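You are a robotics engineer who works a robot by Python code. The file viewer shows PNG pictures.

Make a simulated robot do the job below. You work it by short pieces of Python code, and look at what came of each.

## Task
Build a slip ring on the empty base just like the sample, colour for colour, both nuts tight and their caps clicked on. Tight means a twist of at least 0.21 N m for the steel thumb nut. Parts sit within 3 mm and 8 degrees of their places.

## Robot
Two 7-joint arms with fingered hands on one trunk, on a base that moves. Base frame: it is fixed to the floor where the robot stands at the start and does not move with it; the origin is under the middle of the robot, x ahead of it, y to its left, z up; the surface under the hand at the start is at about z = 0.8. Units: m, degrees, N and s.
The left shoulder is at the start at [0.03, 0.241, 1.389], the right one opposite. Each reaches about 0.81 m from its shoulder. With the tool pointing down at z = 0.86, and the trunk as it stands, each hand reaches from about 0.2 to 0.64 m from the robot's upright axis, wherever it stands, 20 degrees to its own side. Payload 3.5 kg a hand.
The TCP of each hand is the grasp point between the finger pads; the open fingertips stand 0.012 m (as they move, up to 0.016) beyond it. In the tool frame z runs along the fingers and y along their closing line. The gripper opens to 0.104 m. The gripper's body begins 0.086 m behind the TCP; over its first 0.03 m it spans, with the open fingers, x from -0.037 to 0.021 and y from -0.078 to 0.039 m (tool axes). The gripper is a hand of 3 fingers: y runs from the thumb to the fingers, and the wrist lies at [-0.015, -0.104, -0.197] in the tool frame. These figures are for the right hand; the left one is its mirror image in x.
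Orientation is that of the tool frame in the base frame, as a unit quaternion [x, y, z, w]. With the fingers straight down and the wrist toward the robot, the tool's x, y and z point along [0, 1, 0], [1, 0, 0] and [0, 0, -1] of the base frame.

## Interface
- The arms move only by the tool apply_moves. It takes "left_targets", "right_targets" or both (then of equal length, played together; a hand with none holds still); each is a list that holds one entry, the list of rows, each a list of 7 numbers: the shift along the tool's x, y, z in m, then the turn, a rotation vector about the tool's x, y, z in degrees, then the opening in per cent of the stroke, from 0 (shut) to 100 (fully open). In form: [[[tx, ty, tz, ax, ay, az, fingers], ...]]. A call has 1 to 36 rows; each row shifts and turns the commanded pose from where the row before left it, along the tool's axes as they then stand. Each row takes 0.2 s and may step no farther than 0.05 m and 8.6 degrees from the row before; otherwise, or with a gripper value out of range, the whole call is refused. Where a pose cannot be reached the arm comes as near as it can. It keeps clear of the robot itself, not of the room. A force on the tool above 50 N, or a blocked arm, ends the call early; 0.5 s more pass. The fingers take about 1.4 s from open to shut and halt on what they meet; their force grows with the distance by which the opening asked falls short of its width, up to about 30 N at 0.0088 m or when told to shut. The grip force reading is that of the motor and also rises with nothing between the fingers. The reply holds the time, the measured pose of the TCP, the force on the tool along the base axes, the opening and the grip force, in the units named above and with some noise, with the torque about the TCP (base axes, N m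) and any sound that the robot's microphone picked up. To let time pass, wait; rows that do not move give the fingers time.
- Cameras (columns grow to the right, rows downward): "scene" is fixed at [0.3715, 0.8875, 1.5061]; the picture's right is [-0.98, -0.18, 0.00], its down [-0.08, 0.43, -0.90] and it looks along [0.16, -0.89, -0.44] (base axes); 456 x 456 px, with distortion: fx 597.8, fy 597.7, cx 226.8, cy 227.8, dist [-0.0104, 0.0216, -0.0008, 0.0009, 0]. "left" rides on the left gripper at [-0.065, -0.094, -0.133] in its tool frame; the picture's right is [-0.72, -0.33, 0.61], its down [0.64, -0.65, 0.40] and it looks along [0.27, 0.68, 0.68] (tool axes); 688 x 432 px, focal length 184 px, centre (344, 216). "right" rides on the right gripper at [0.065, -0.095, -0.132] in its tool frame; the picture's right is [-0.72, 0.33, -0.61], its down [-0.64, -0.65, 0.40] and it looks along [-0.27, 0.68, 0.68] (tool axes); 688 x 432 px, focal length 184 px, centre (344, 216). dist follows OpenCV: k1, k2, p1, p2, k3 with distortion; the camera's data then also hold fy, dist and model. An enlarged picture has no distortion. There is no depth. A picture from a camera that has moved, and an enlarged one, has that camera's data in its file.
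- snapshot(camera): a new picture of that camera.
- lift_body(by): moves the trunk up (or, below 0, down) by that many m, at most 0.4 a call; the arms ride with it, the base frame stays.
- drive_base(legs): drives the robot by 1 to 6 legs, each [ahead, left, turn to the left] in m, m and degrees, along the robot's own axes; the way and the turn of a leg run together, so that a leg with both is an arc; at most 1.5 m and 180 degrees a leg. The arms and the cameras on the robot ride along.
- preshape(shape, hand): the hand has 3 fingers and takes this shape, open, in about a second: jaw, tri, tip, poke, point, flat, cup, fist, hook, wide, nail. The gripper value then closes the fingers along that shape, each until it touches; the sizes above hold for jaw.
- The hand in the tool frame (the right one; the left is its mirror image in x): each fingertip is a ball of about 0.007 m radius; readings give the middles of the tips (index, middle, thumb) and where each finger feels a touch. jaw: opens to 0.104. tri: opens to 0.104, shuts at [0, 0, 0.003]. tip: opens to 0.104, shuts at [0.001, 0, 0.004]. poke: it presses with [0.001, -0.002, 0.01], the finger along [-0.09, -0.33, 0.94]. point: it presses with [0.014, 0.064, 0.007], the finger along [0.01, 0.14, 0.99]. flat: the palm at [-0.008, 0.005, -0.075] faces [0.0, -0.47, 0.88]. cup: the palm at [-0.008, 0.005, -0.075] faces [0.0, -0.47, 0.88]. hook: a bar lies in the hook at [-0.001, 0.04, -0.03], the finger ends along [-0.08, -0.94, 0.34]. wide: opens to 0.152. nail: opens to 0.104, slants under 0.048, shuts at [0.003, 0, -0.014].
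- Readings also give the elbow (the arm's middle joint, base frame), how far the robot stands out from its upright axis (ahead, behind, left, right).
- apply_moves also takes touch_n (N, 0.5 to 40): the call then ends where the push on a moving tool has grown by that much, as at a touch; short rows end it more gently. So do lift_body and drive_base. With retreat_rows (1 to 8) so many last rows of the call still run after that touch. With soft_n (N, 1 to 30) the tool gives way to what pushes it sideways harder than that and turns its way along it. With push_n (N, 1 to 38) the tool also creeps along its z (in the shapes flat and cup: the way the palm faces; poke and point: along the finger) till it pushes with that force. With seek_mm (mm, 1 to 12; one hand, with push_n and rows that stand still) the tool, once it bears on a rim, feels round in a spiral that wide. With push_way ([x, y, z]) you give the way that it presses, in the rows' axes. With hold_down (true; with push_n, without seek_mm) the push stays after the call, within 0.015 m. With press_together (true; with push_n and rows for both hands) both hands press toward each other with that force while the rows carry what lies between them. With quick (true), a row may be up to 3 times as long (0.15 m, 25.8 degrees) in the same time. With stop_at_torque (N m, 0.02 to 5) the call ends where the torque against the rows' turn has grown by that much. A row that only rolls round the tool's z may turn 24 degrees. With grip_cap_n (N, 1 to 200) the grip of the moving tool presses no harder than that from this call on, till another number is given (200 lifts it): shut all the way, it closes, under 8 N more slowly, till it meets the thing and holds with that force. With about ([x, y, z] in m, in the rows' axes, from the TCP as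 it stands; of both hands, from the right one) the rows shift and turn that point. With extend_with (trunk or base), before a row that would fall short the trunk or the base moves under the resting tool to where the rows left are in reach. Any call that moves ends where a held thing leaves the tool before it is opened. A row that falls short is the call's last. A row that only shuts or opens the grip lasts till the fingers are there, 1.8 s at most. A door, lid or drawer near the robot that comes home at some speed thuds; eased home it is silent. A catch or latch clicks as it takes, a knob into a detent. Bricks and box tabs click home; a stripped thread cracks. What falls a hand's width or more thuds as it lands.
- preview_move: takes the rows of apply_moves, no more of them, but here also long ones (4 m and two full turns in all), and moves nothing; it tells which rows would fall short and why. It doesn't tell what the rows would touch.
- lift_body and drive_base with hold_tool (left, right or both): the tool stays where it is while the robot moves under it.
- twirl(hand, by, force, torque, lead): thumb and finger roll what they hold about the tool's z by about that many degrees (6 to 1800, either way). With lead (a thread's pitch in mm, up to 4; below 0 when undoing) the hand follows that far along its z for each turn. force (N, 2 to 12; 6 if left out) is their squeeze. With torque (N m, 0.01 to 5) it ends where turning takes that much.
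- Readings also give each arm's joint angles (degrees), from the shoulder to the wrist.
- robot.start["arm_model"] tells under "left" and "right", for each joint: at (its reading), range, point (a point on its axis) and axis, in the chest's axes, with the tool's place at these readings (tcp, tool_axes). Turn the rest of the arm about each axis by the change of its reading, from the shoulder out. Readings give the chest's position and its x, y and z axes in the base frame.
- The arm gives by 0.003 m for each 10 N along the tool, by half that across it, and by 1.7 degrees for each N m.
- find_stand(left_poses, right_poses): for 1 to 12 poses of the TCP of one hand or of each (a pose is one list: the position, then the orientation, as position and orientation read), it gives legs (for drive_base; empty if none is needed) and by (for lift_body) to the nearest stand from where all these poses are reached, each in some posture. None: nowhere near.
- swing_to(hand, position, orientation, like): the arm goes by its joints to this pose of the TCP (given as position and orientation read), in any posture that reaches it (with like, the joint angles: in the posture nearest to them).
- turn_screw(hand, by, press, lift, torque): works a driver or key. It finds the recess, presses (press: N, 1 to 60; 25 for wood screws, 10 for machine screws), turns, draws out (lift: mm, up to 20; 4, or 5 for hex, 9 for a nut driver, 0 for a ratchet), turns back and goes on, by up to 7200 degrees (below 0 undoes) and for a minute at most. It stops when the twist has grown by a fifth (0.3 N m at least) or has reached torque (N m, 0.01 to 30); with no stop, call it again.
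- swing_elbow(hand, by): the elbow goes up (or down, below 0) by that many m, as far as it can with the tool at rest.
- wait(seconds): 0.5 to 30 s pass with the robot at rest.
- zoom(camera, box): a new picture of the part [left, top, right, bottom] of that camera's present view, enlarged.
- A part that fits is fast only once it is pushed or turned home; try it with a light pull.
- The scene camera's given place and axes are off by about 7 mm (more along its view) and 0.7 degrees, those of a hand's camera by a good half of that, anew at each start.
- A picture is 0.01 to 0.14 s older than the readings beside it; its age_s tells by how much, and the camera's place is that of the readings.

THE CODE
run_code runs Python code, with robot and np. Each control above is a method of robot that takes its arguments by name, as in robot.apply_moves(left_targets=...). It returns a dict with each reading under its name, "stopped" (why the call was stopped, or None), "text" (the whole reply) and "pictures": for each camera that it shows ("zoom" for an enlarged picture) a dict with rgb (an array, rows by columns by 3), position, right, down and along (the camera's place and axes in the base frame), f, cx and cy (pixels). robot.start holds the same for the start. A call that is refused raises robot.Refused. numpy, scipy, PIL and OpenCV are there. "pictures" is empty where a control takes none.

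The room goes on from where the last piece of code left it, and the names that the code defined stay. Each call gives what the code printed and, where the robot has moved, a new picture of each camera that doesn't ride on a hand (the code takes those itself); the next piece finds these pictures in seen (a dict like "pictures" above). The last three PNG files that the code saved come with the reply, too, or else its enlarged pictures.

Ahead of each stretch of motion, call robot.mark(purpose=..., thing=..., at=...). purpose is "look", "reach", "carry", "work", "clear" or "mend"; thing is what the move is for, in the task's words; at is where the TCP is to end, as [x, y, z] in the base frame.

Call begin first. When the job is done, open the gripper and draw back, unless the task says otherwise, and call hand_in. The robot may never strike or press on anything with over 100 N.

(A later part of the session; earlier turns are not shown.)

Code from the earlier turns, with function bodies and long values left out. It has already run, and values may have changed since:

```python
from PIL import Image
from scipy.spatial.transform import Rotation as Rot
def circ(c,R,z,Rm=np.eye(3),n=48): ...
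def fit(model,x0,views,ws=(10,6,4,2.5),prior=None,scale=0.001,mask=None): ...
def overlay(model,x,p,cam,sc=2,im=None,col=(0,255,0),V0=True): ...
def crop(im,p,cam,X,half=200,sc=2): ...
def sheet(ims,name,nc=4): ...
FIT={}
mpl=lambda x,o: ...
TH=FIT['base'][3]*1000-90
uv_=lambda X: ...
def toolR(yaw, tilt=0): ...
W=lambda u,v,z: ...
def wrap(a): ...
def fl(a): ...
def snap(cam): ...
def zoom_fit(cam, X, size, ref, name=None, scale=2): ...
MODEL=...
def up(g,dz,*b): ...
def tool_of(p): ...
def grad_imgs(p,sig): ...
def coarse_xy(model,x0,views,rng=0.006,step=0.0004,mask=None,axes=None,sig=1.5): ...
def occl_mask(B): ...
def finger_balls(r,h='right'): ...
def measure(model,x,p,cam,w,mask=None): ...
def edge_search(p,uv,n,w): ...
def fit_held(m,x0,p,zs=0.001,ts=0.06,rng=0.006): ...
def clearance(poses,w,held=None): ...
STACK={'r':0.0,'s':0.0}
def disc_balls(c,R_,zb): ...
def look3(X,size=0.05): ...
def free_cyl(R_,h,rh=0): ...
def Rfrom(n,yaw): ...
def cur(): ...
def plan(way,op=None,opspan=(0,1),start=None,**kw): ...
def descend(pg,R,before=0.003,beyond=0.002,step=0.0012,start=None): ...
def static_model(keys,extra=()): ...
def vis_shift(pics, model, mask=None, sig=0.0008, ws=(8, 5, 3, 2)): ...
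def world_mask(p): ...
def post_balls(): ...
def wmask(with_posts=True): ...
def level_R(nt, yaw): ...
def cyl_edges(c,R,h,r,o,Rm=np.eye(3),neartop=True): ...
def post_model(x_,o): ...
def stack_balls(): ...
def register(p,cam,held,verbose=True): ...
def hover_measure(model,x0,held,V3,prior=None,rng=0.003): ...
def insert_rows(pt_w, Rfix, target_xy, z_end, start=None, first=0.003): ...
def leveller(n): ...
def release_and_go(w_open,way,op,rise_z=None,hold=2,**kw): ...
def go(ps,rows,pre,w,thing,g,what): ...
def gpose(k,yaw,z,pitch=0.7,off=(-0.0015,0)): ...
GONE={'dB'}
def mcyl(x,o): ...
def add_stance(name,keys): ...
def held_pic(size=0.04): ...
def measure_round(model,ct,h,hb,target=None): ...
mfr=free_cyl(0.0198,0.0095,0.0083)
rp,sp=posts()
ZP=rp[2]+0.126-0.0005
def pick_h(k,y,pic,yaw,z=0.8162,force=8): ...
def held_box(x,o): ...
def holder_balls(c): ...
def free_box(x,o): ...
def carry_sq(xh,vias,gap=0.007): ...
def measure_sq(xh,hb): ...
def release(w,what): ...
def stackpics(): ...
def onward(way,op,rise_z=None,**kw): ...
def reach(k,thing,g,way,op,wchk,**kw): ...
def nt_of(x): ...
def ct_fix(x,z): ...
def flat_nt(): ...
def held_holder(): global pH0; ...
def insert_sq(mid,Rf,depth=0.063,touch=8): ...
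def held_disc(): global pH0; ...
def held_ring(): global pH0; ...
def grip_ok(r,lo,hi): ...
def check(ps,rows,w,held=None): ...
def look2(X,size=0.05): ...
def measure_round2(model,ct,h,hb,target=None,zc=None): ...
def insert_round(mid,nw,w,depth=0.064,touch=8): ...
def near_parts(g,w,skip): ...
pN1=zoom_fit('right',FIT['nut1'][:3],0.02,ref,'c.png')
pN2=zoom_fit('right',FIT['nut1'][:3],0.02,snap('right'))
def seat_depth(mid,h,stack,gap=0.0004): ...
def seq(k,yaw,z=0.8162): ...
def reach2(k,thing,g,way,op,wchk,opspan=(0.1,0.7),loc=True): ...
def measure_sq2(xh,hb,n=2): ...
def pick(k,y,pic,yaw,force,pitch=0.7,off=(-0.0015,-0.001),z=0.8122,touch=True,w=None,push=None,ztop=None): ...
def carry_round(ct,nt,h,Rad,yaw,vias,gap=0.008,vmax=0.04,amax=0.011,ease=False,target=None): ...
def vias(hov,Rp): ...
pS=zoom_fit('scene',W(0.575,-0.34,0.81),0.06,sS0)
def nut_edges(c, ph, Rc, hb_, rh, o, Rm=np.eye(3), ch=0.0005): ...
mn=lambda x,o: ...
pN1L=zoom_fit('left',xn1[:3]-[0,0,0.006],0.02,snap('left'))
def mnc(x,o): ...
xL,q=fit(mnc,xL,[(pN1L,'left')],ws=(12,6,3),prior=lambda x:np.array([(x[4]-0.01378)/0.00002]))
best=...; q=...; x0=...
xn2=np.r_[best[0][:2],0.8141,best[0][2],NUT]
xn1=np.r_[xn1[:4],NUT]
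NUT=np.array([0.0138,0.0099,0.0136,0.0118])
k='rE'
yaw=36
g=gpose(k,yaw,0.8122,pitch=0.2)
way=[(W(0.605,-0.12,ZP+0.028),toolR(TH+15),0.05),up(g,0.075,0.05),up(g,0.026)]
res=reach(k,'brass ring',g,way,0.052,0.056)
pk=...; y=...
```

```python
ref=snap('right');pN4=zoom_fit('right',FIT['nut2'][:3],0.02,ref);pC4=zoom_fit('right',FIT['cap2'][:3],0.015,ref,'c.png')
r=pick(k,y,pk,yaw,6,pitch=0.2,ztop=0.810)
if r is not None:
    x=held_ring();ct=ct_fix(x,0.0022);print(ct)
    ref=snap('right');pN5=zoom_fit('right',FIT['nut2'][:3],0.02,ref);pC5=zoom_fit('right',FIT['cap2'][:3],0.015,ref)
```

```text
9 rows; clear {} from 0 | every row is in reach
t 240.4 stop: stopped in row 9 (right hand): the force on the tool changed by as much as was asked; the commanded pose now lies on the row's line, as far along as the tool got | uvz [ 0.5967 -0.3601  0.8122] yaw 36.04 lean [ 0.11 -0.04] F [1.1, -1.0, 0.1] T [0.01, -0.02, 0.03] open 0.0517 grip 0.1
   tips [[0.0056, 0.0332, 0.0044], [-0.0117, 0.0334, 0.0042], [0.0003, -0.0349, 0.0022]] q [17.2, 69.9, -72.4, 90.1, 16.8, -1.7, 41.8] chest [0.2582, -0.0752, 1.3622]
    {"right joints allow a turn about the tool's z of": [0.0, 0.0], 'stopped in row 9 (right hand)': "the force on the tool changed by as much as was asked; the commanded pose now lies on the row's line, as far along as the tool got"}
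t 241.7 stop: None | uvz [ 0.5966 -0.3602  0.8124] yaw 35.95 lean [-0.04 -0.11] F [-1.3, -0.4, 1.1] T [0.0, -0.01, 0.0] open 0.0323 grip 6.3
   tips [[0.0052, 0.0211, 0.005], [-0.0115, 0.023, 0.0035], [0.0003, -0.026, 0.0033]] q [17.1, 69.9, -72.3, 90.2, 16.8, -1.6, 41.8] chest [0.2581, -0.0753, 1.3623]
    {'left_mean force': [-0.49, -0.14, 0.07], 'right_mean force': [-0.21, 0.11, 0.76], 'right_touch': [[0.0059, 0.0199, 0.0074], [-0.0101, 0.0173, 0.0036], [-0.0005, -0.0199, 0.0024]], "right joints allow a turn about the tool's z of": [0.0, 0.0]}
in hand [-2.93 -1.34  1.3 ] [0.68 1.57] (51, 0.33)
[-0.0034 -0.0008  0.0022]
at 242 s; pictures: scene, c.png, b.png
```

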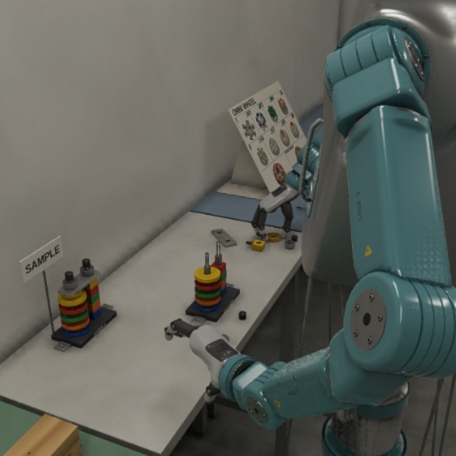

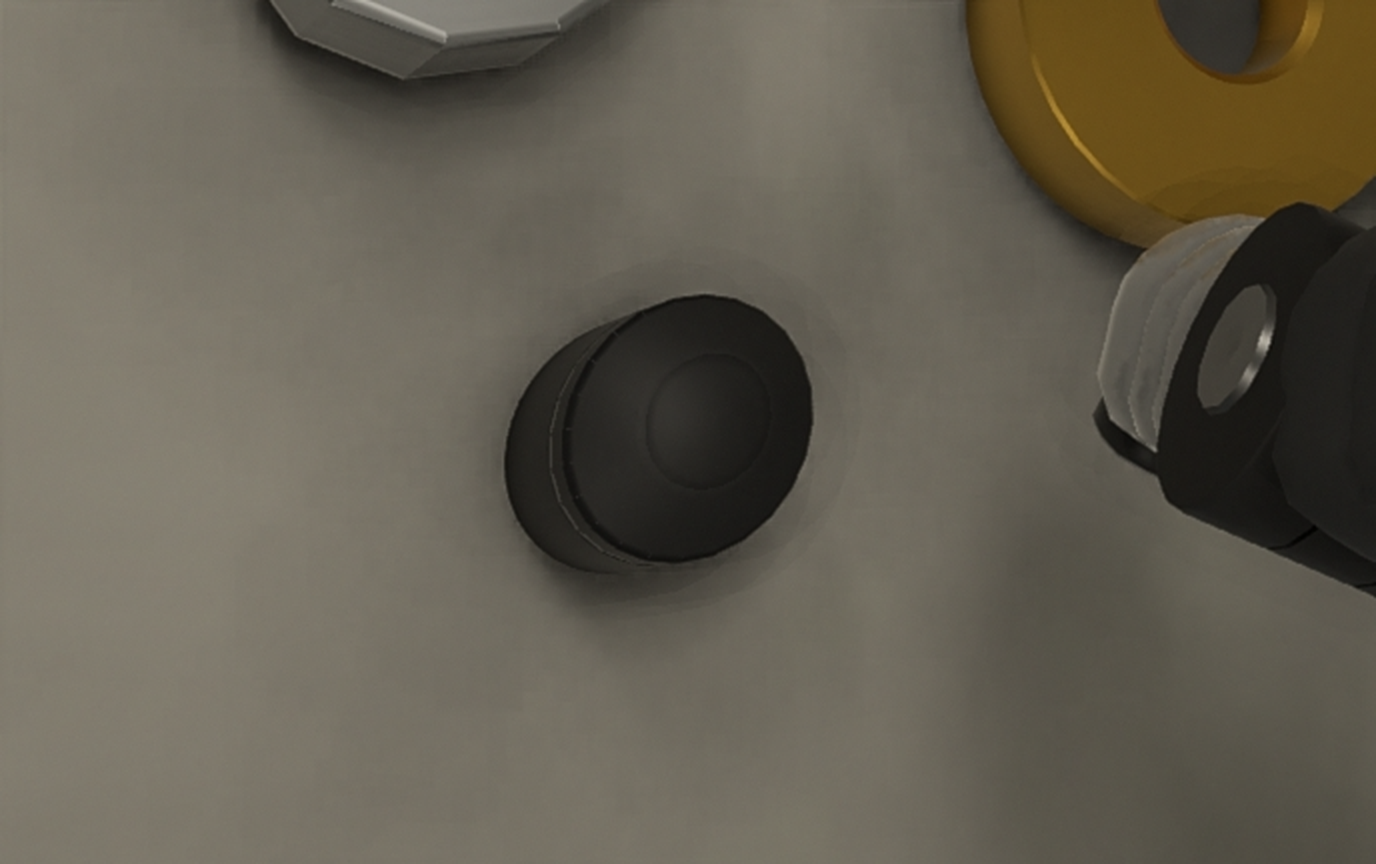

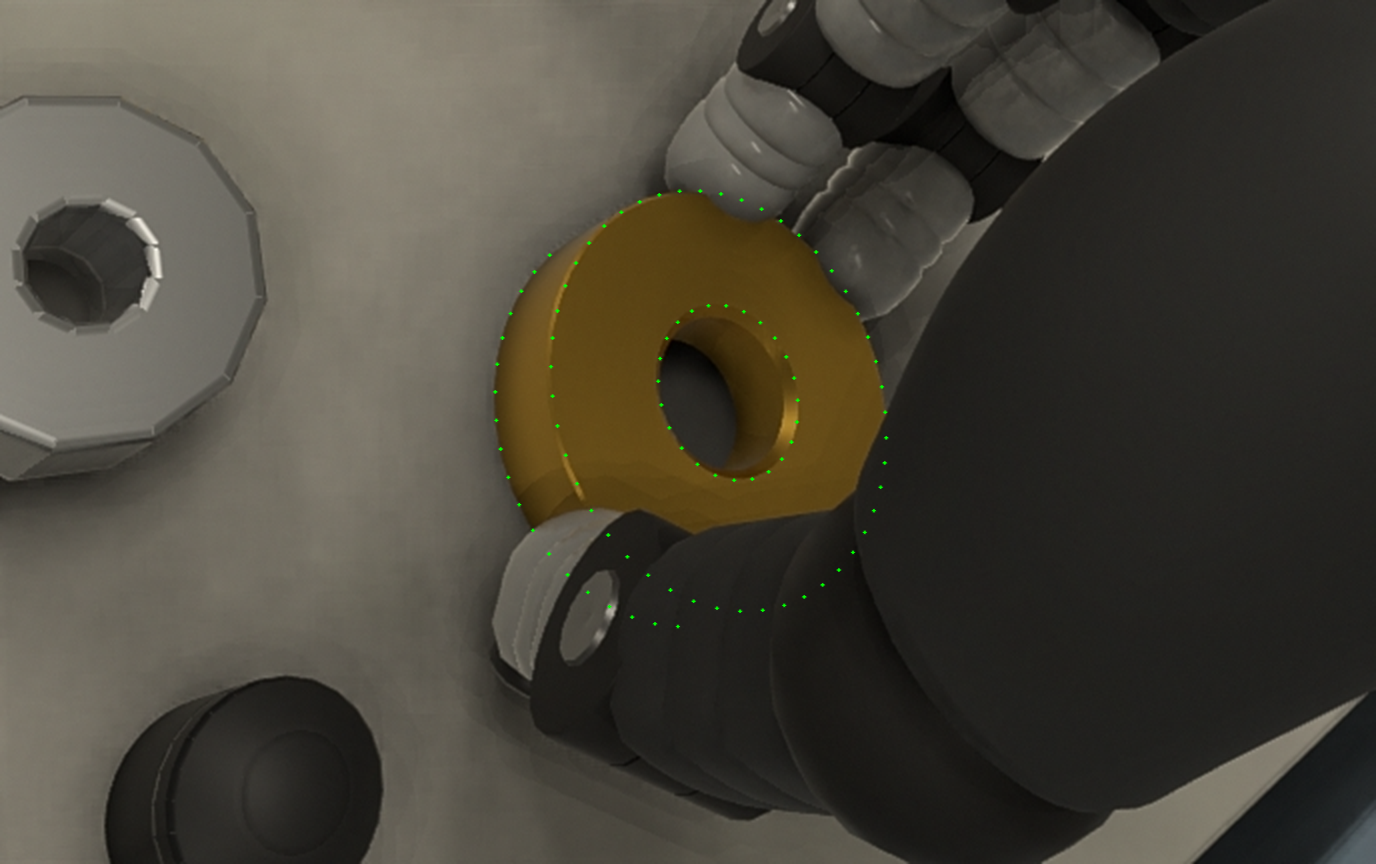

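```python
GONE.add('rE')
tp,tR=cur()
robot.mark(purpose='carry',thing='brass ring',at=fl(np.r_[rp[:2],0.905]))
def vias(hov,Rp):
    return [(tp+[0,0,0.045],tR,0.03),(W(0.61,-0.13,hov[2]+0.008),Rot.from_matrix([tR,Rp,Rp,Rp]).mean().as_matrix(),0.05)]
res=carry_round(ct,flat_nt(),0.010,0.02,14,vias,vmax=0.034,amax=0.007,ease=True)
if res:
    r,hb=res
    if r['stopped'] is None: mid,nw=measure_round2(mfr,ct,0.010,hb)
```

```text
21 rows; clear {'rp': 8, 'sp': 13} from 5 | every row is in reach
t 246.3 stop: None | uvz [0.6044 0.0079 0.9575] yaw 13.95 lean [-0.02  0.41] F [-0.7, 0.5, -1.5] T [0.02, 0.03, 0.03] open 0.0325 grip 5.2
   tips [[0.006, 0.0205, 0.0032], [-0.0115, 0.0225, 0.0046], [0.0003, -0.026, 0.0033]] q [26.4, 18.4, -67.4, 116.6, -2.6, -90.0, 61.7] chest [0.2568, -0.0741, 1.3613]
    {'right_touch': [[0.0043, 0.0162, 0.004], [-0.0091, 0.017, 0.0047], [-0.0006, -0.0212, 0.0029]], "right joints allow a turn about the tool's z of": [50.0, -250.0]}
aim [0.6062 0.0073 0.9575]
 reg scene [0.09 0.03 0.37] (133, 0.2)
 reg left [-0.37 -0.62  0.14] (136, 0.42)
 fit (128, 0.35)
offset uv mm [-1.62 -2.26 12.06] tilt [ 0.8  -2.09] in tool [-0.0059 -0.0012  0.0029]
at 246 s; pictures: scene, a.png
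```

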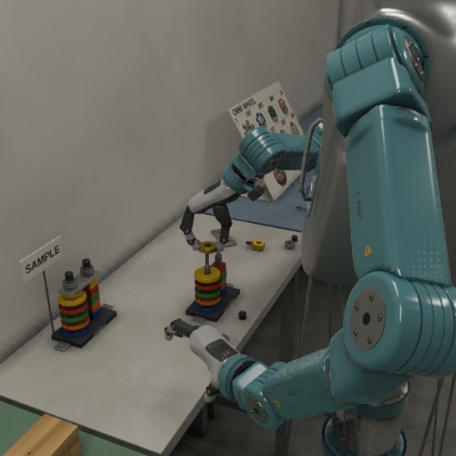

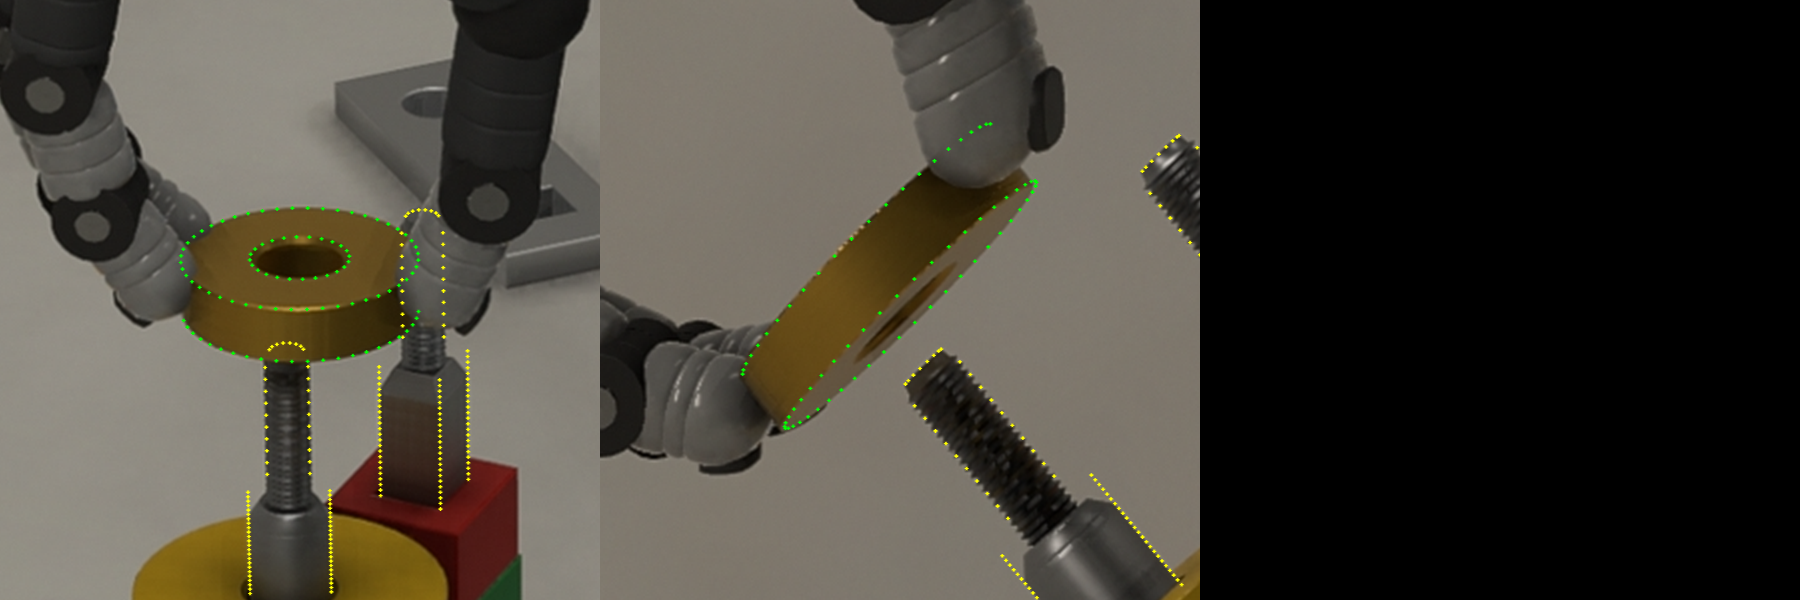

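```python
d=seat_depth(mid,0.010,STACK['r'],gap=0.0007);print(d)
r=insert_round(mid,nw,0.034,depth=d)
if r is not None and r['stopped'] is None:
    release(0.048,'brass ring');STACK['r']=0.090;stackpics()
```

```text
0.03184546858120885
every row is in reach {'rp': 9, 'stack': 1}
t 249.1 stop: None | uvz [0.6066 0.0084 0.9044] yaw 13.96 lean [ 0.99 -1.92] F [0.6, 0.1, -0.6] T [0.03, 0.01, 0.04] open 0.0325 grip 6.1
   tips [[0.006, 0.0205, 0.0032], [-0.0115, 0.0225, 0.0046], [0.0012, -0.0261, 0.0032]] q [24.9, 17.4, -71.1, 107.4, -7.3, -83.0, 64.3] chest [0.2578, -0.0749, 1.3606]
    {'right_touch': [[0.0045, 0.0157, 0.0039], [-0.0095, 0.0167, 0.0035], [-0.0006, -0.0206, 0.0035]], "right joints allow a turn about the tool's z of": [50.0, -240.0]}
t 250.3 stop: None | uvz [0.6066 0.0083 0.9048] yaw 13.96 lean [ 0.99 -1.92] F [-0.2, -0.3, 0.3] T [0.04, 0.0, 0.0] open 0.0461 grip 0.1
   tips [[0.0053, 0.0316, 0.0039], [-0.0113, 0.0308, 0.0046], [0.0001, -0.0307, 0.0027]] q [24.9, 17.4, -71.1, 107.5, -7.3, -83.0, 64.3] chest [0.2577, -0.0749, 1.3606]
    {'left_mean force': [-0.23, 0.19, 0.1], 'right_mean force': [0.05, -0.04, -0.51], "right joints allow a turn about the tool's z of": [50.0, -240.0]}
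at 250 s; pictures: scene, a.png, b.png
```

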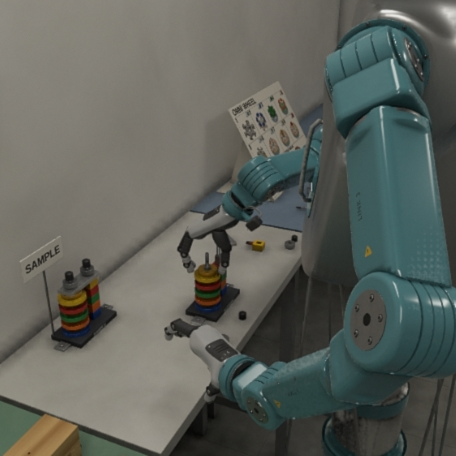

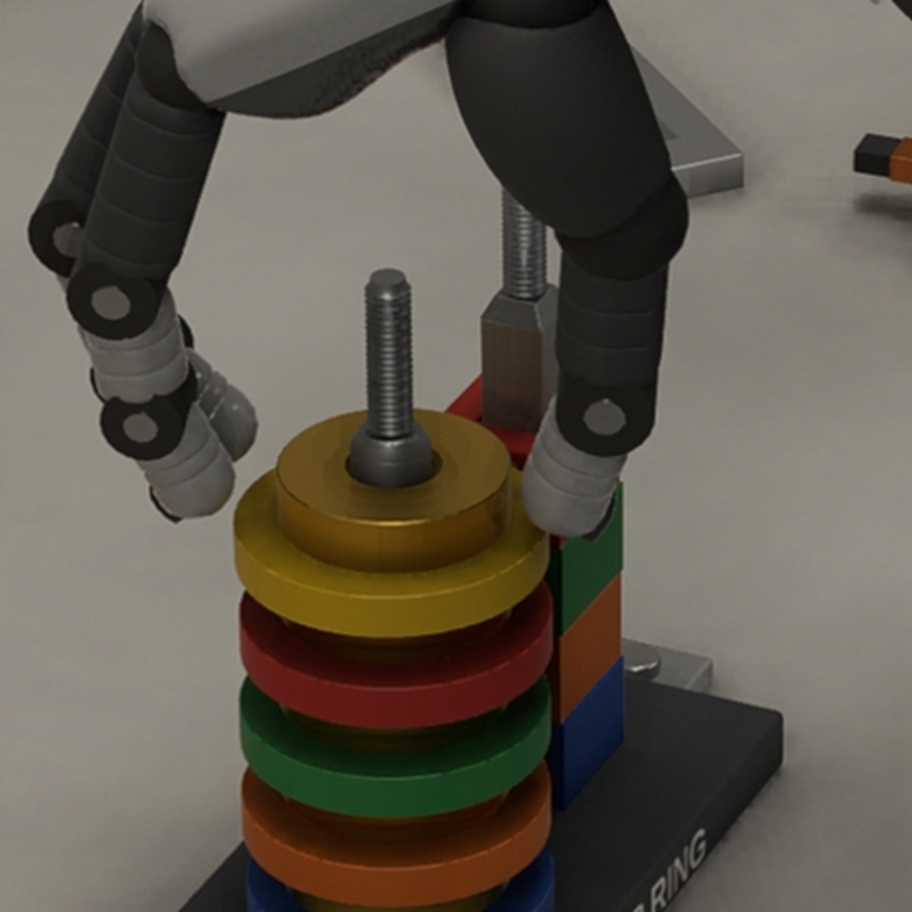

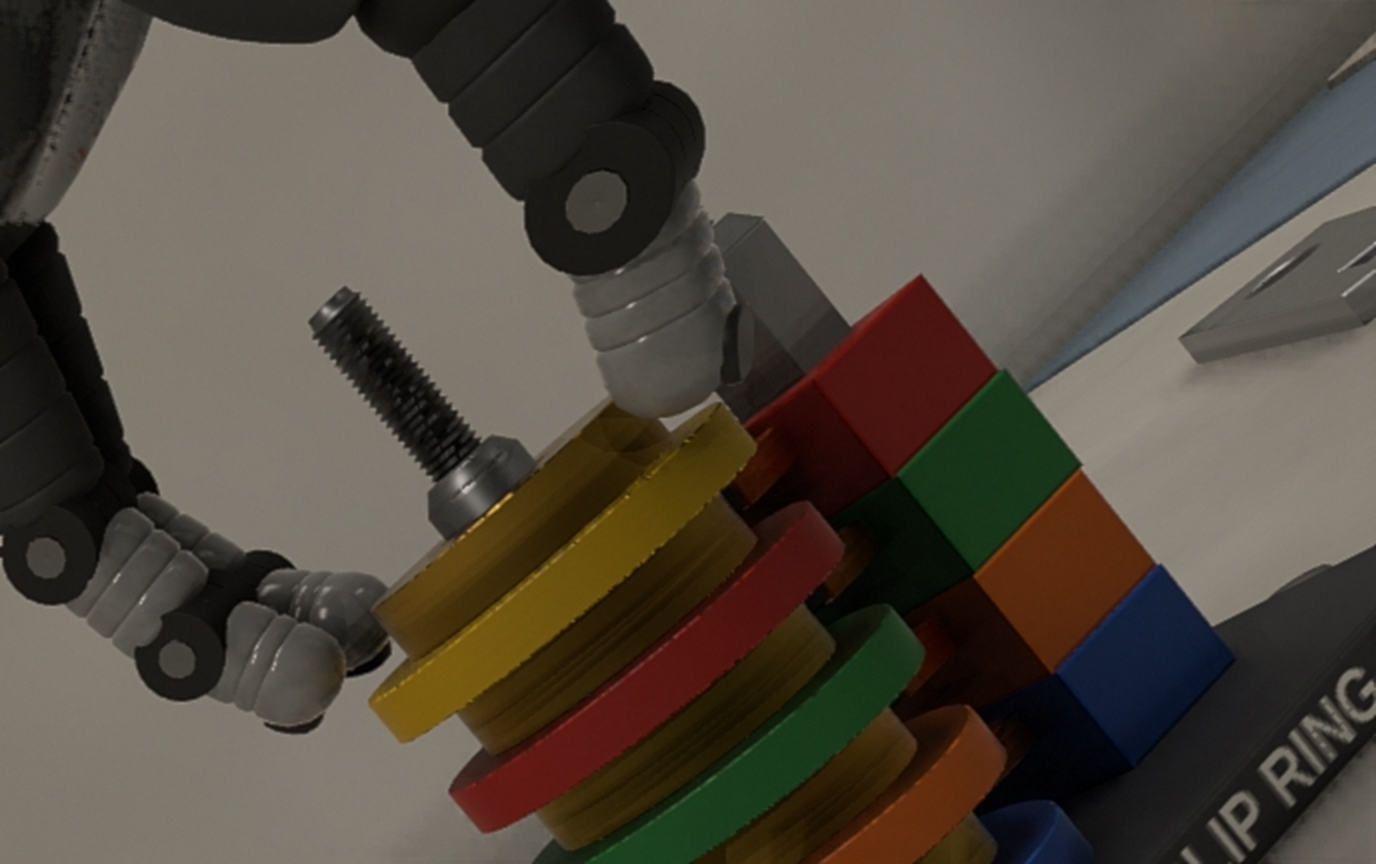

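```python
k='hY';yaw=wrap(FIT[k][3]*1000-90-TH);print(yaw)
g=gpose(k,yaw,0.8162,pitch=0,off=(-0.002,0));print(near_parts(g,0.040,k))
way=[(W(0.612,-0.11,ZP+0.028),toolR(TH-20),0.05),(g[0]+W(0,0.01,0)+[0,0,0.08],toolR(TH+yaw+6),0.04),up(g,0.028)]
res=reach(k,'yellow brush holder',g,way,0.040,0.048)
if res: y,pk=res;print(uv_(y[:3]),wrap(y[3]*1000-90-TH))
```

```text
-85.54501102813816
{}
17 rows; clear {'rp': 16, 'sp': 23, 'stack': 27} from 2 | every row is in reach
t 254.1 stop: None | uvz [ 0.6163 -0.2962  0.846 ] yaw -85.57 lean [-0.13  0.09] F [0.2, -0.2, -0.4] T [0.0, -0.04, 0.02] open 0.0405 grip 0.0
   tips [[0.0059, 0.0274, 0.0043], [-0.0107, 0.0276, 0.0036], [0.0002, -0.0276, 0.0031]] q [5.4, 23.4, -29.9, 97.0, -10.4, -106.6, 116.8] chest [0.2577, -0.0749, 1.3607]
    {"right joints allow a turn about the tool's z of": [140.0, -130.0]}
hY moved by [-0.37 -1.28 -0.07] yaw 0.1 (77, 0.28)
[ 0.6115 -0.2981  0.8183] -85.4423851568919
at 254 s; pictures: scene, a.png
```

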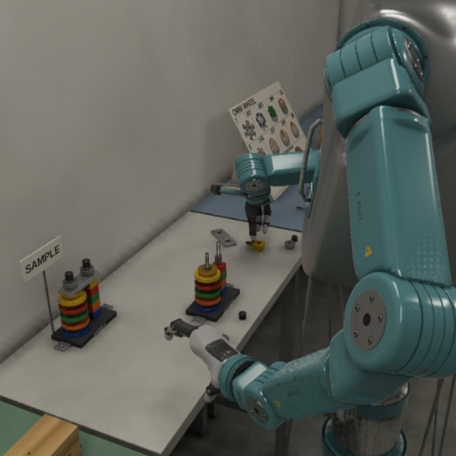

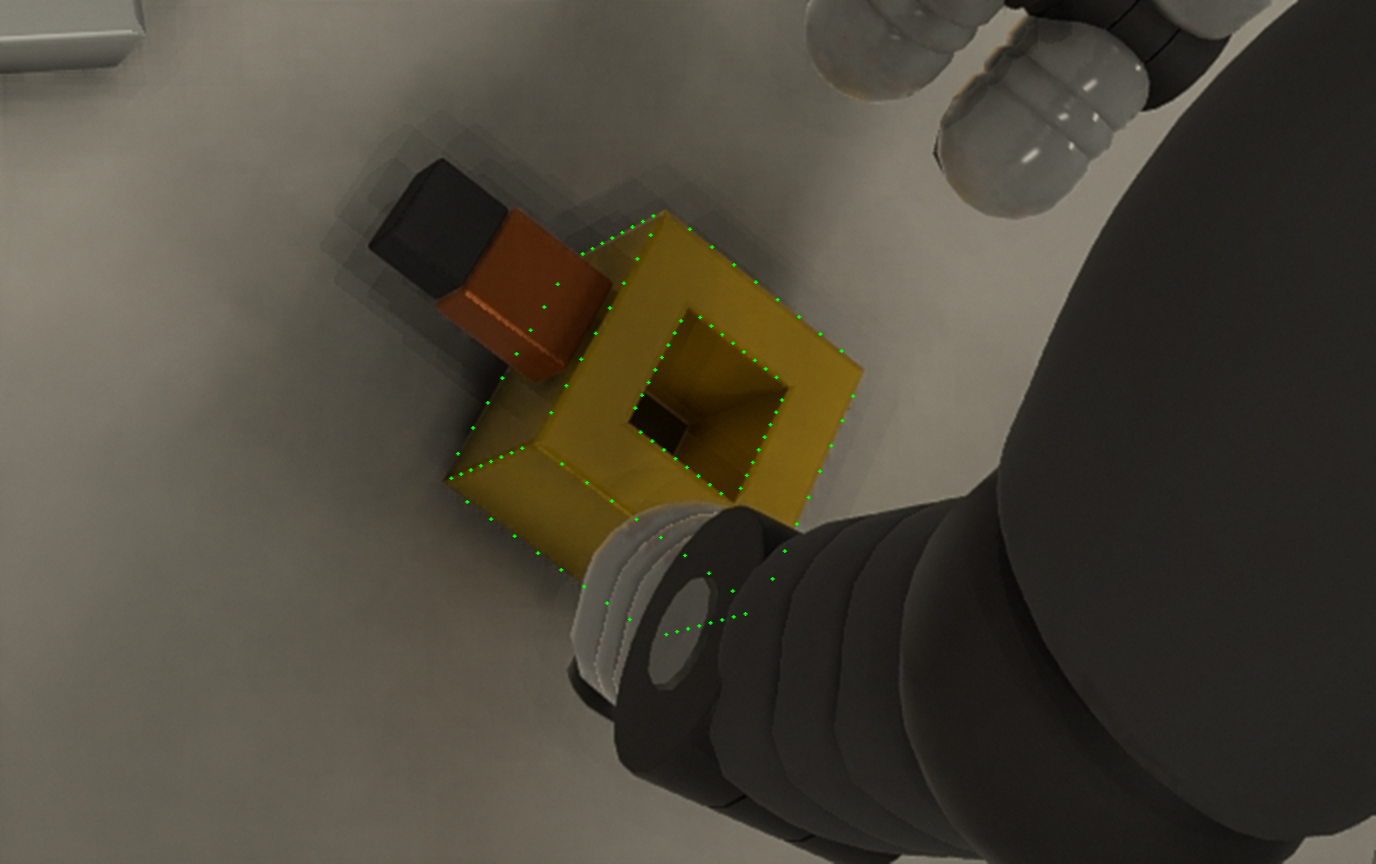

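```python
pP1=zoom_fit('right',FIT['plate'][:3],0.055,snap('right'))
Image.fromarray(overlay(MODEL['plate'],FIT['plate'],pP1,'right')).save('b.png')
r=pick_h(k,y,pk,wrap(y[3]*1000-90-TH))
if r is not None:
    xh=held_holder();print(xh)
    pP2=zoom_fit('right',FIT['plate'][:3],0.055,snap('right'))
```

```text
6 rows; clear {} from 0 | every row is in reach
t 255.6 stop: None | uvz [ 0.6122 -0.2958  0.8147] yaw -85.45 lean [-0.13  0.09] F [0.8, 0.1, -0.1] T [0.04, -0.01, 0.01] open 0.0405 grip 0.1
   tips [[0.0059, 0.0274, 0.0043], [-0.0107, 0.0276, 0.0036], [0.0002, -0.0276, 0.0031]] q [4.9, 21.8, -30.6, 90.7, -11.7, -100.9, 118.7] chest [0.2577, -0.0749, 1.3606]
    {"right joints allow a turn about the tool's z of": [130.0, -360.0]}
t 257.3 stop: None | uvz [ 0.6123 -0.2958  0.8149] yaw -85.45 lean [-0.13  0.09] F [-0.6, -0.7, 0.9] T [-0.02, -0.01, 0.02] open 0.0197 grip 7.5
   tips [[0.0062, 0.0172, 0.0043], [-0.0105, 0.0147, 0.0044], [-0.0003, -0.0197, 0.0036]] q [4.9, 21.8, -30.6, 90.8, -11.7, -100.9, 118.7] chest [0.2577, -0.0749, 1.3607]
    {'left_mean force': [-0.04, 0.01, -0.06], 'right_mean force': [0.04, -0.03, 0.16], 'right_touch': [[0.0063, 0.0128, 0.0035], [-0.0106, 0.0109, 0.0034], [0.0003, -0.0144, 0.0036]], "right joints allow a turn about the tool's z of": [130.0, -360.0]}
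in hand [-1.02 -1.79 -4.27] [0.58 0.87 2.55] (58, 0.25)
[-0.001  -0.0018 -0.0043  0.0101  0.0152  0.0446]
at 257 s; pictures: scene, b.png, a.png
```

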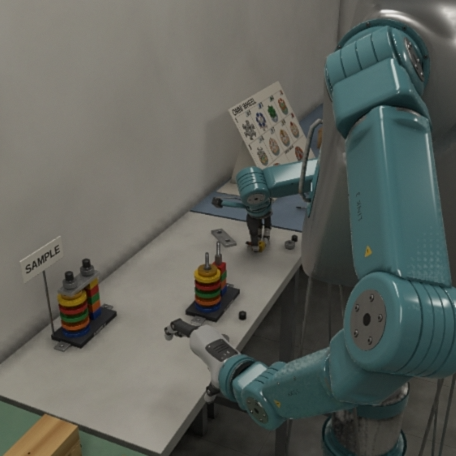

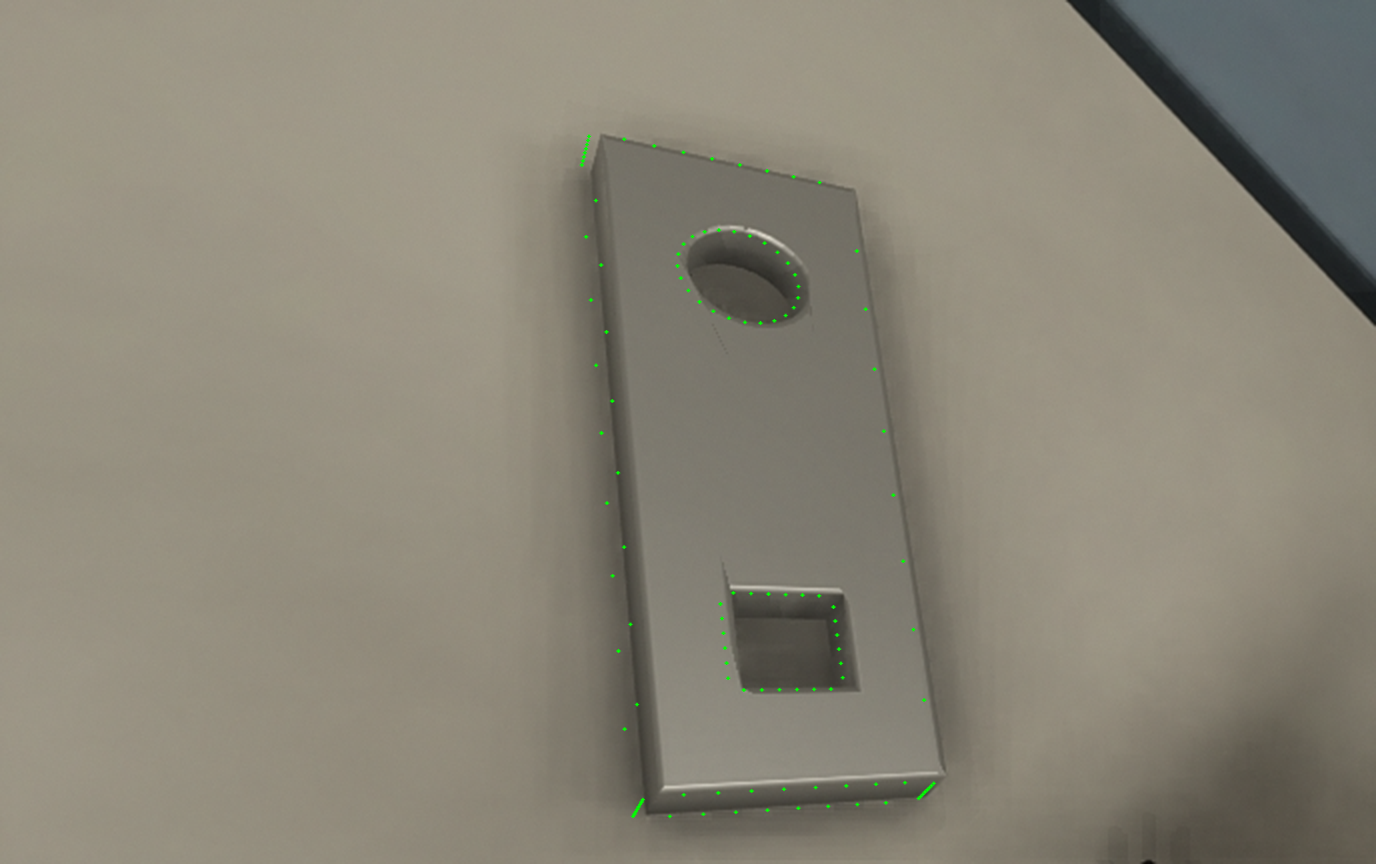

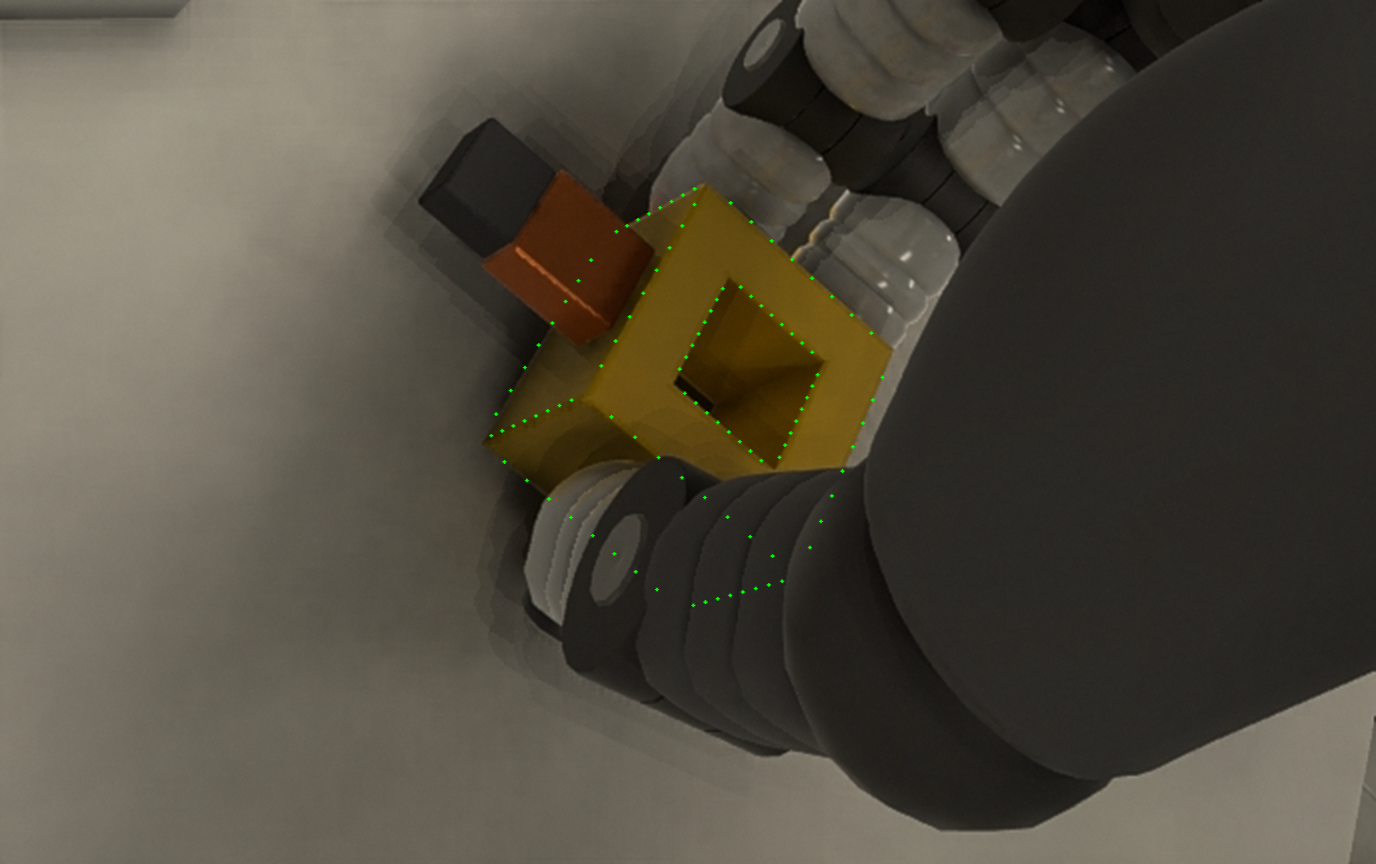

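```python
GONE.add('hY')
tp,tR=cur()
robot.mark(purpose='carry',thing='yellow brush holder',at=fl(np.r_[sp[:2],0.899]))
def vias(hov,Rp):
    return [(tp+[0,0,0.03],tR,0.02),(W(0.612,-0.115,hov[2]+0.008),Rot.from_matrix([tR]+[Rp]*5).mean().as_matrix(),0.04)]
res=carry_sq(xh,vias)
if res:
    r,hb=res;m2=measure_sq2(xh,hb);mid,Rf=measure_sq(xh,hb)
```

```text
16 rows; clear {'rp': 22, 'sp': 6} from 1 | every row is in reach
t 260.8 stop: None | uvz [ 0.6098 -0.0466  0.9561] yaw 2.59 lean [ 0.76 -0.7 ] F [0.4, 0.1, 0.6] T [0.02, 0.01, 0.01] open 0.0203 grip 7.6
   tips [[0.0062, 0.0172, 0.0043], [-0.0112, 0.0168, 0.004], [-0.0003, -0.0197, 0.0036]] q [21.4, 22.9, -63.0, 121.6, -7.6, -95.4, 66.5] chest [0.2576, -0.075, 1.3609]
    {'right_touch': [[0.0058, 0.012, 0.0038], [-0.0107, 0.0106, 0.0042], [0.0003, -0.0139, 0.0029]], "right joints allow a turn about the tool's z of": [40.0, -260.0]}
aim [ 0.6083 -0.0487  0.9581]
 reg scene [-0.01 -0.03  0.37] (115, 0.21)
 reg left [-0.   -1.01  0.22] (99, 0.6)
 fit (136, 0.33)
offset uv mm [ 1.46 -0.79 14.25] tilt [-0.53  1.11] yaw 1.27 in tool [-0.0033 -0.0009 -0.0035]
 reg scene [-0.01 -0.02  0.36] (115, 0.23)
 reg left [-0.02 -0.99  0.22] (99, 0.58)
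 reg right [-0.86  0.77  0.68] (129, 0.41)
 fit (205, 0.45)
offset uv mm [ 1.17 -0.35 14.41] tilt [-0.88  1.44] yaw 1.29 in tool [-0.0028 -0.0012 -0.0036]
at 261 s; pictures: scene, a.png
```

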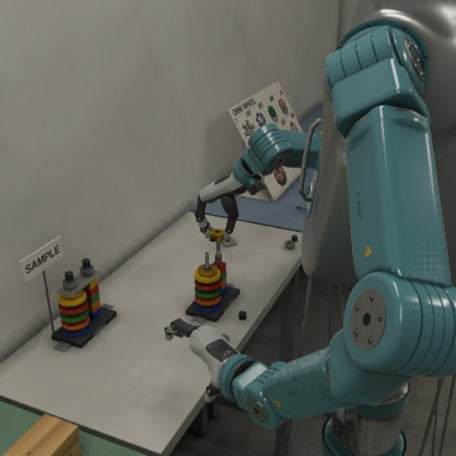

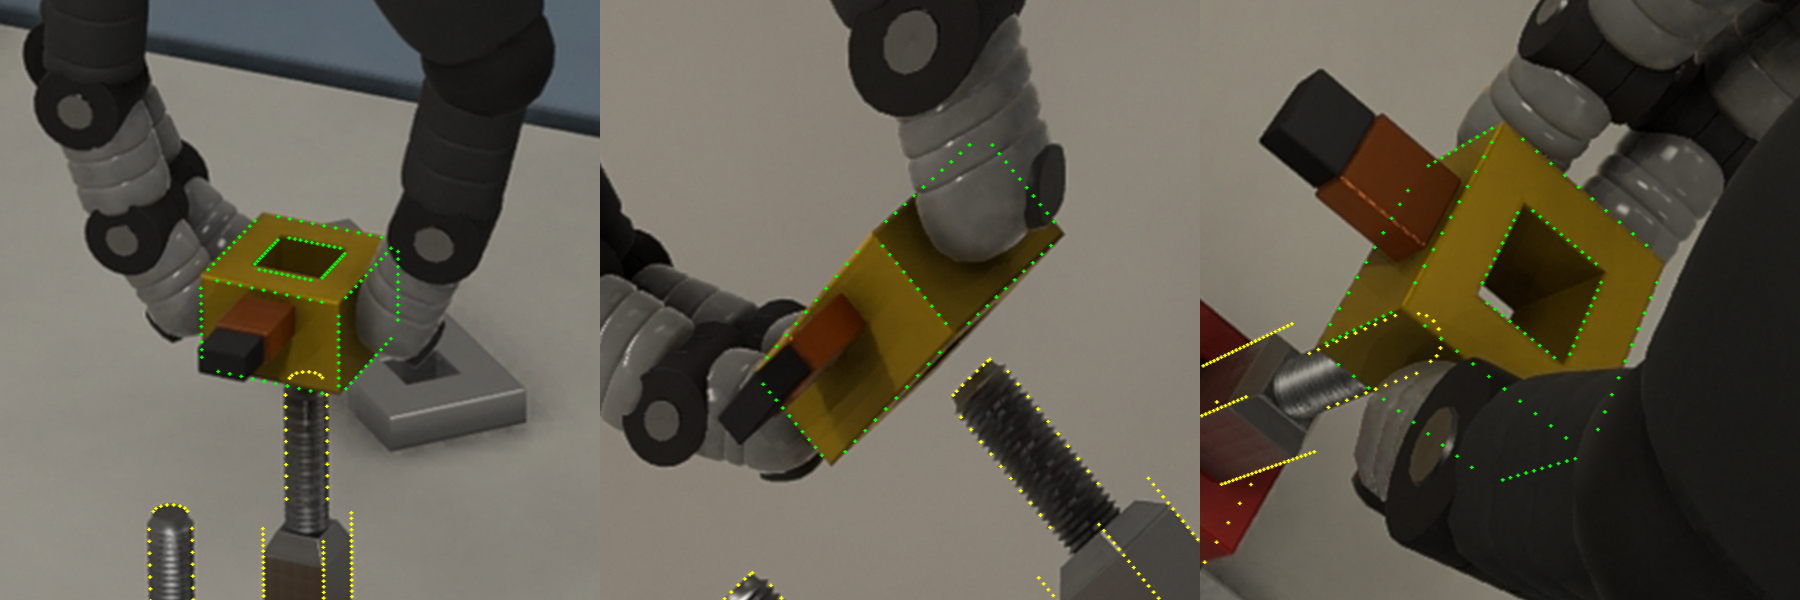

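```python
mid=(mid+m2[0])/2;Rf=Rot.from_matrix([Rf,m2[1]]).mean().as_matrix()
d=seat_depth(mid,0.018,STACK['s']);print(d)
r=insert_sq(mid,Rf,depth=d)
if r is not None and r['stopped'] is None:
    release(0.036,'yellow brush holder');STACK['s']=0.090;stackpics()
```

```text
0.03870505406277869
every row is in reach {'sp': 2, 'stack': 14, 'stack_s': 3}
t 263.8 stop: None | uvz [ 0.6068 -0.0473  0.8995] yaw 1.52 lean [0.25 0.53] F [1.9, -1.4, 1.5] T [-0.03, 0.0, -0.02] open 0.0207 grip 8.1
   tips [[0.0062, 0.0172, 0.0043], [-0.0112, 0.0168, 0.004], [-0.0015, -0.0195, 0.003]] q [18.1, 23.4, -65.0, 112.2, -10.8, -84.4, 71.6] chest [0.2579, -0.0751, 1.3609]
    {'right_touch': [[0.0063, 0.012, 0.0035], [-0.0108, 0.0117, 0.0036], [-0.0017, -0.0138, 0.0036]], "right joints allow a turn about the tool's z of": [60.0, -260.0]}
t 265.1 stop: None | uvz [ 0.6047 -0.047   0.8976] yaw 1.52 lean [0.23 0.69] F [-0.5, -0.5, -1.0] T [0.02, -0.01, -0.01] open 0.0378 grip 0.1
   tips [[0.0062, 0.0247, 0.0045], [-0.0111, 0.025, 0.0031], [0.0001, -0.0264, 0.0034]] q [18.0, 23.4, -65.0, 112.3, -10.7, -84.4, 71.6] chest [0.2577, -0.0749, 1.3609]
    {'left_mean force': [0.04, -0.25, 0.09], 'right_mean force': [0.74, -0.83, 0.48], "right joints allow a turn about the tool's z of": [60.0, -260.0]}
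at 265 s; pictures: scene, a.png, b.png
```

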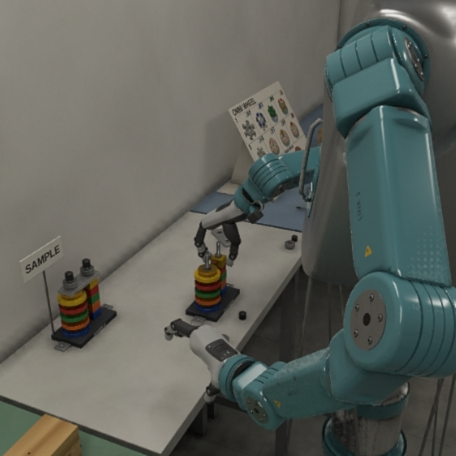

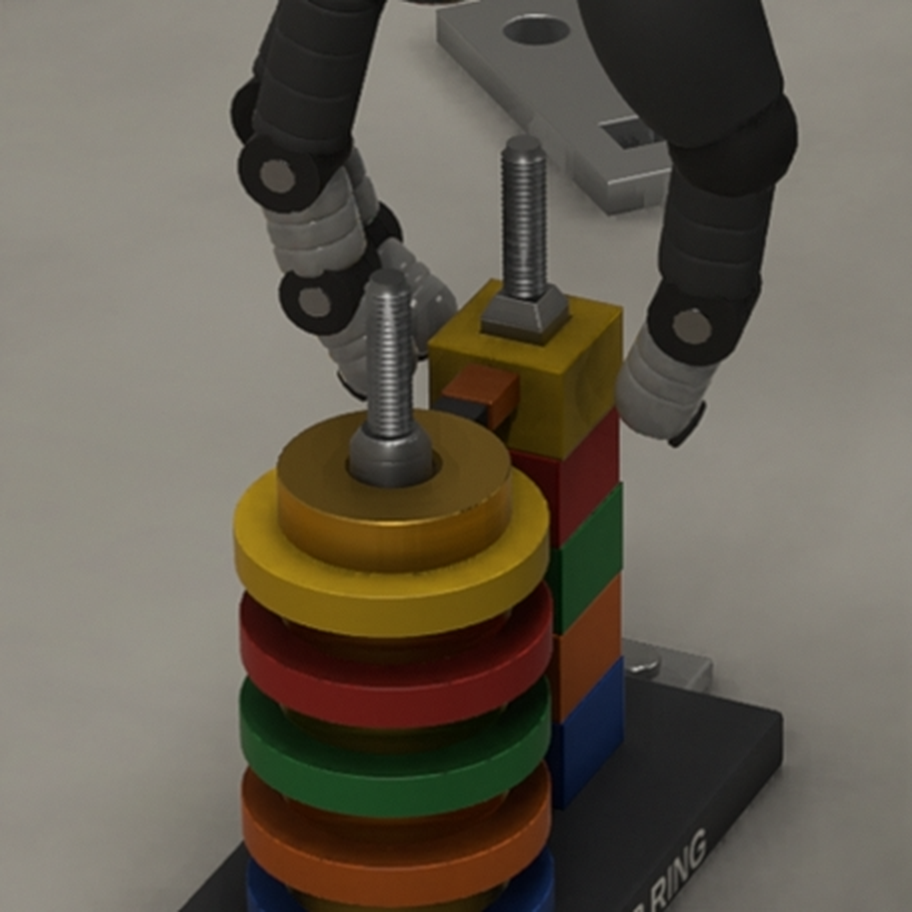

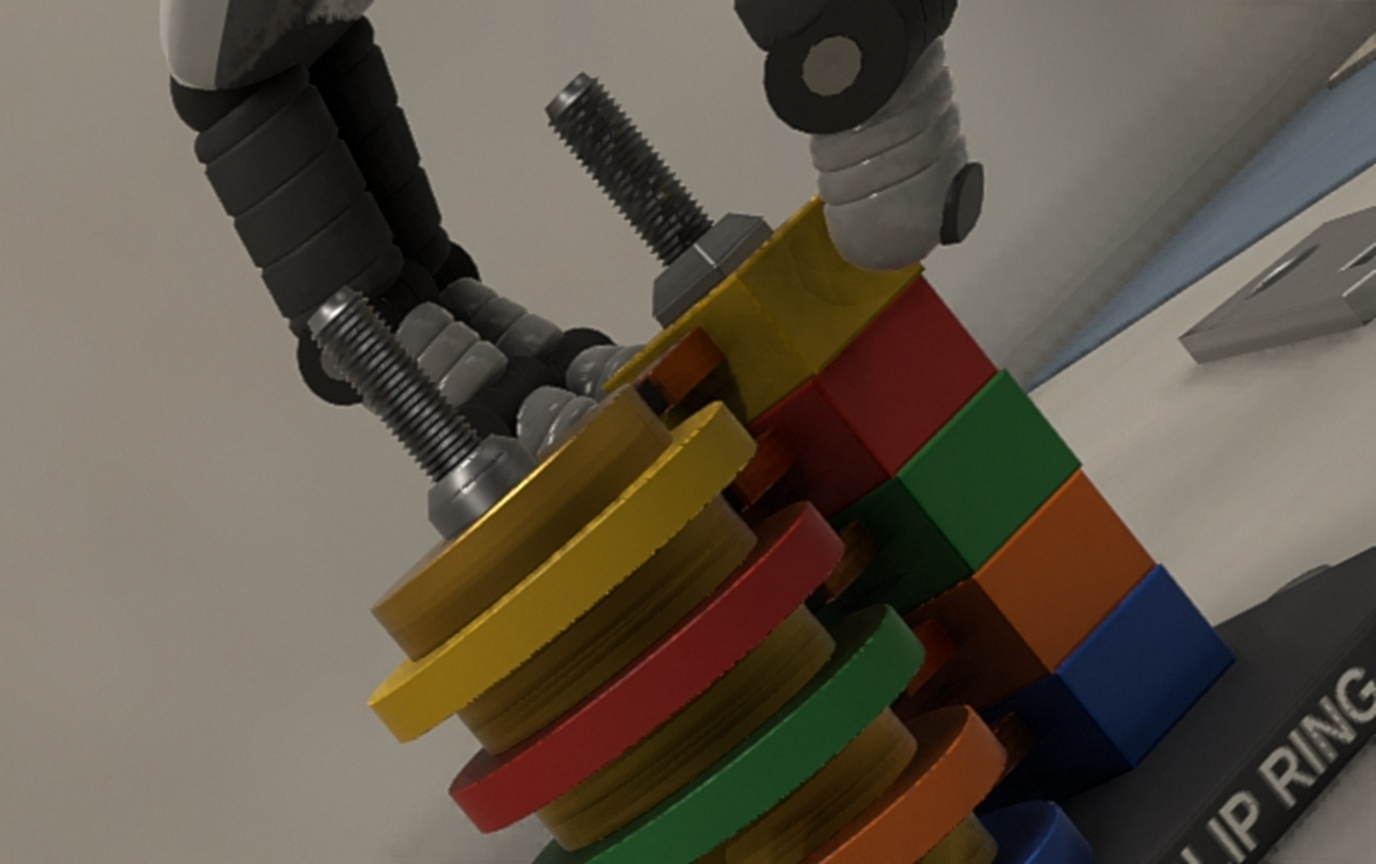

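```python
x0=FIT['plate'].copy()
x0=coarse_xy(mpl,x0,[(pP1,'right')],rng=0.003)
xp,q=fit(mpl,x0,[(pP1,'right')],ws=(8,5,3),prior=lambda x:np.array([(x[2]-0.808)/0.0001]))
print(uv_(xp[:3]),xp[3]*1000-TH,xp[4:],q)
Image.fromarray(overlay(mpl,xp,pP1,'right')).save('a.png')
FIT['plate'][:4]=xp[:4]
k='plate';yaw=wrap(xp[3]*1000-90-TH);print(yaw)
g=gpose(k,yaw,0.8118,pitch=0.3,off=(-0.001,-0.001))
way=[(W(0.63,-0.11,ZP+0.028),toolR(TH-30),0.05),(g[0]+W(-0.01,0.01,0)+[0,0,0.075],toolR(TH+yaw+8),0.04),up(g,0.024)]
ps,rows=onward(way+[up(g,-0.003)],0.044);check(ps,rows,0.05)
```

```text
[ 0.715  -0.3115  0.808 ] -40.63323339038038 [0.0911 0.0318 0.0081 0.0135 0.0074 0.0538] (120, 0.31)
-130.63323339038038
22 rows; clear {'sp': 16, 'stack_s': 22} from 2 | every row is in reach
at 265 s; pictures: scene, a.png
```

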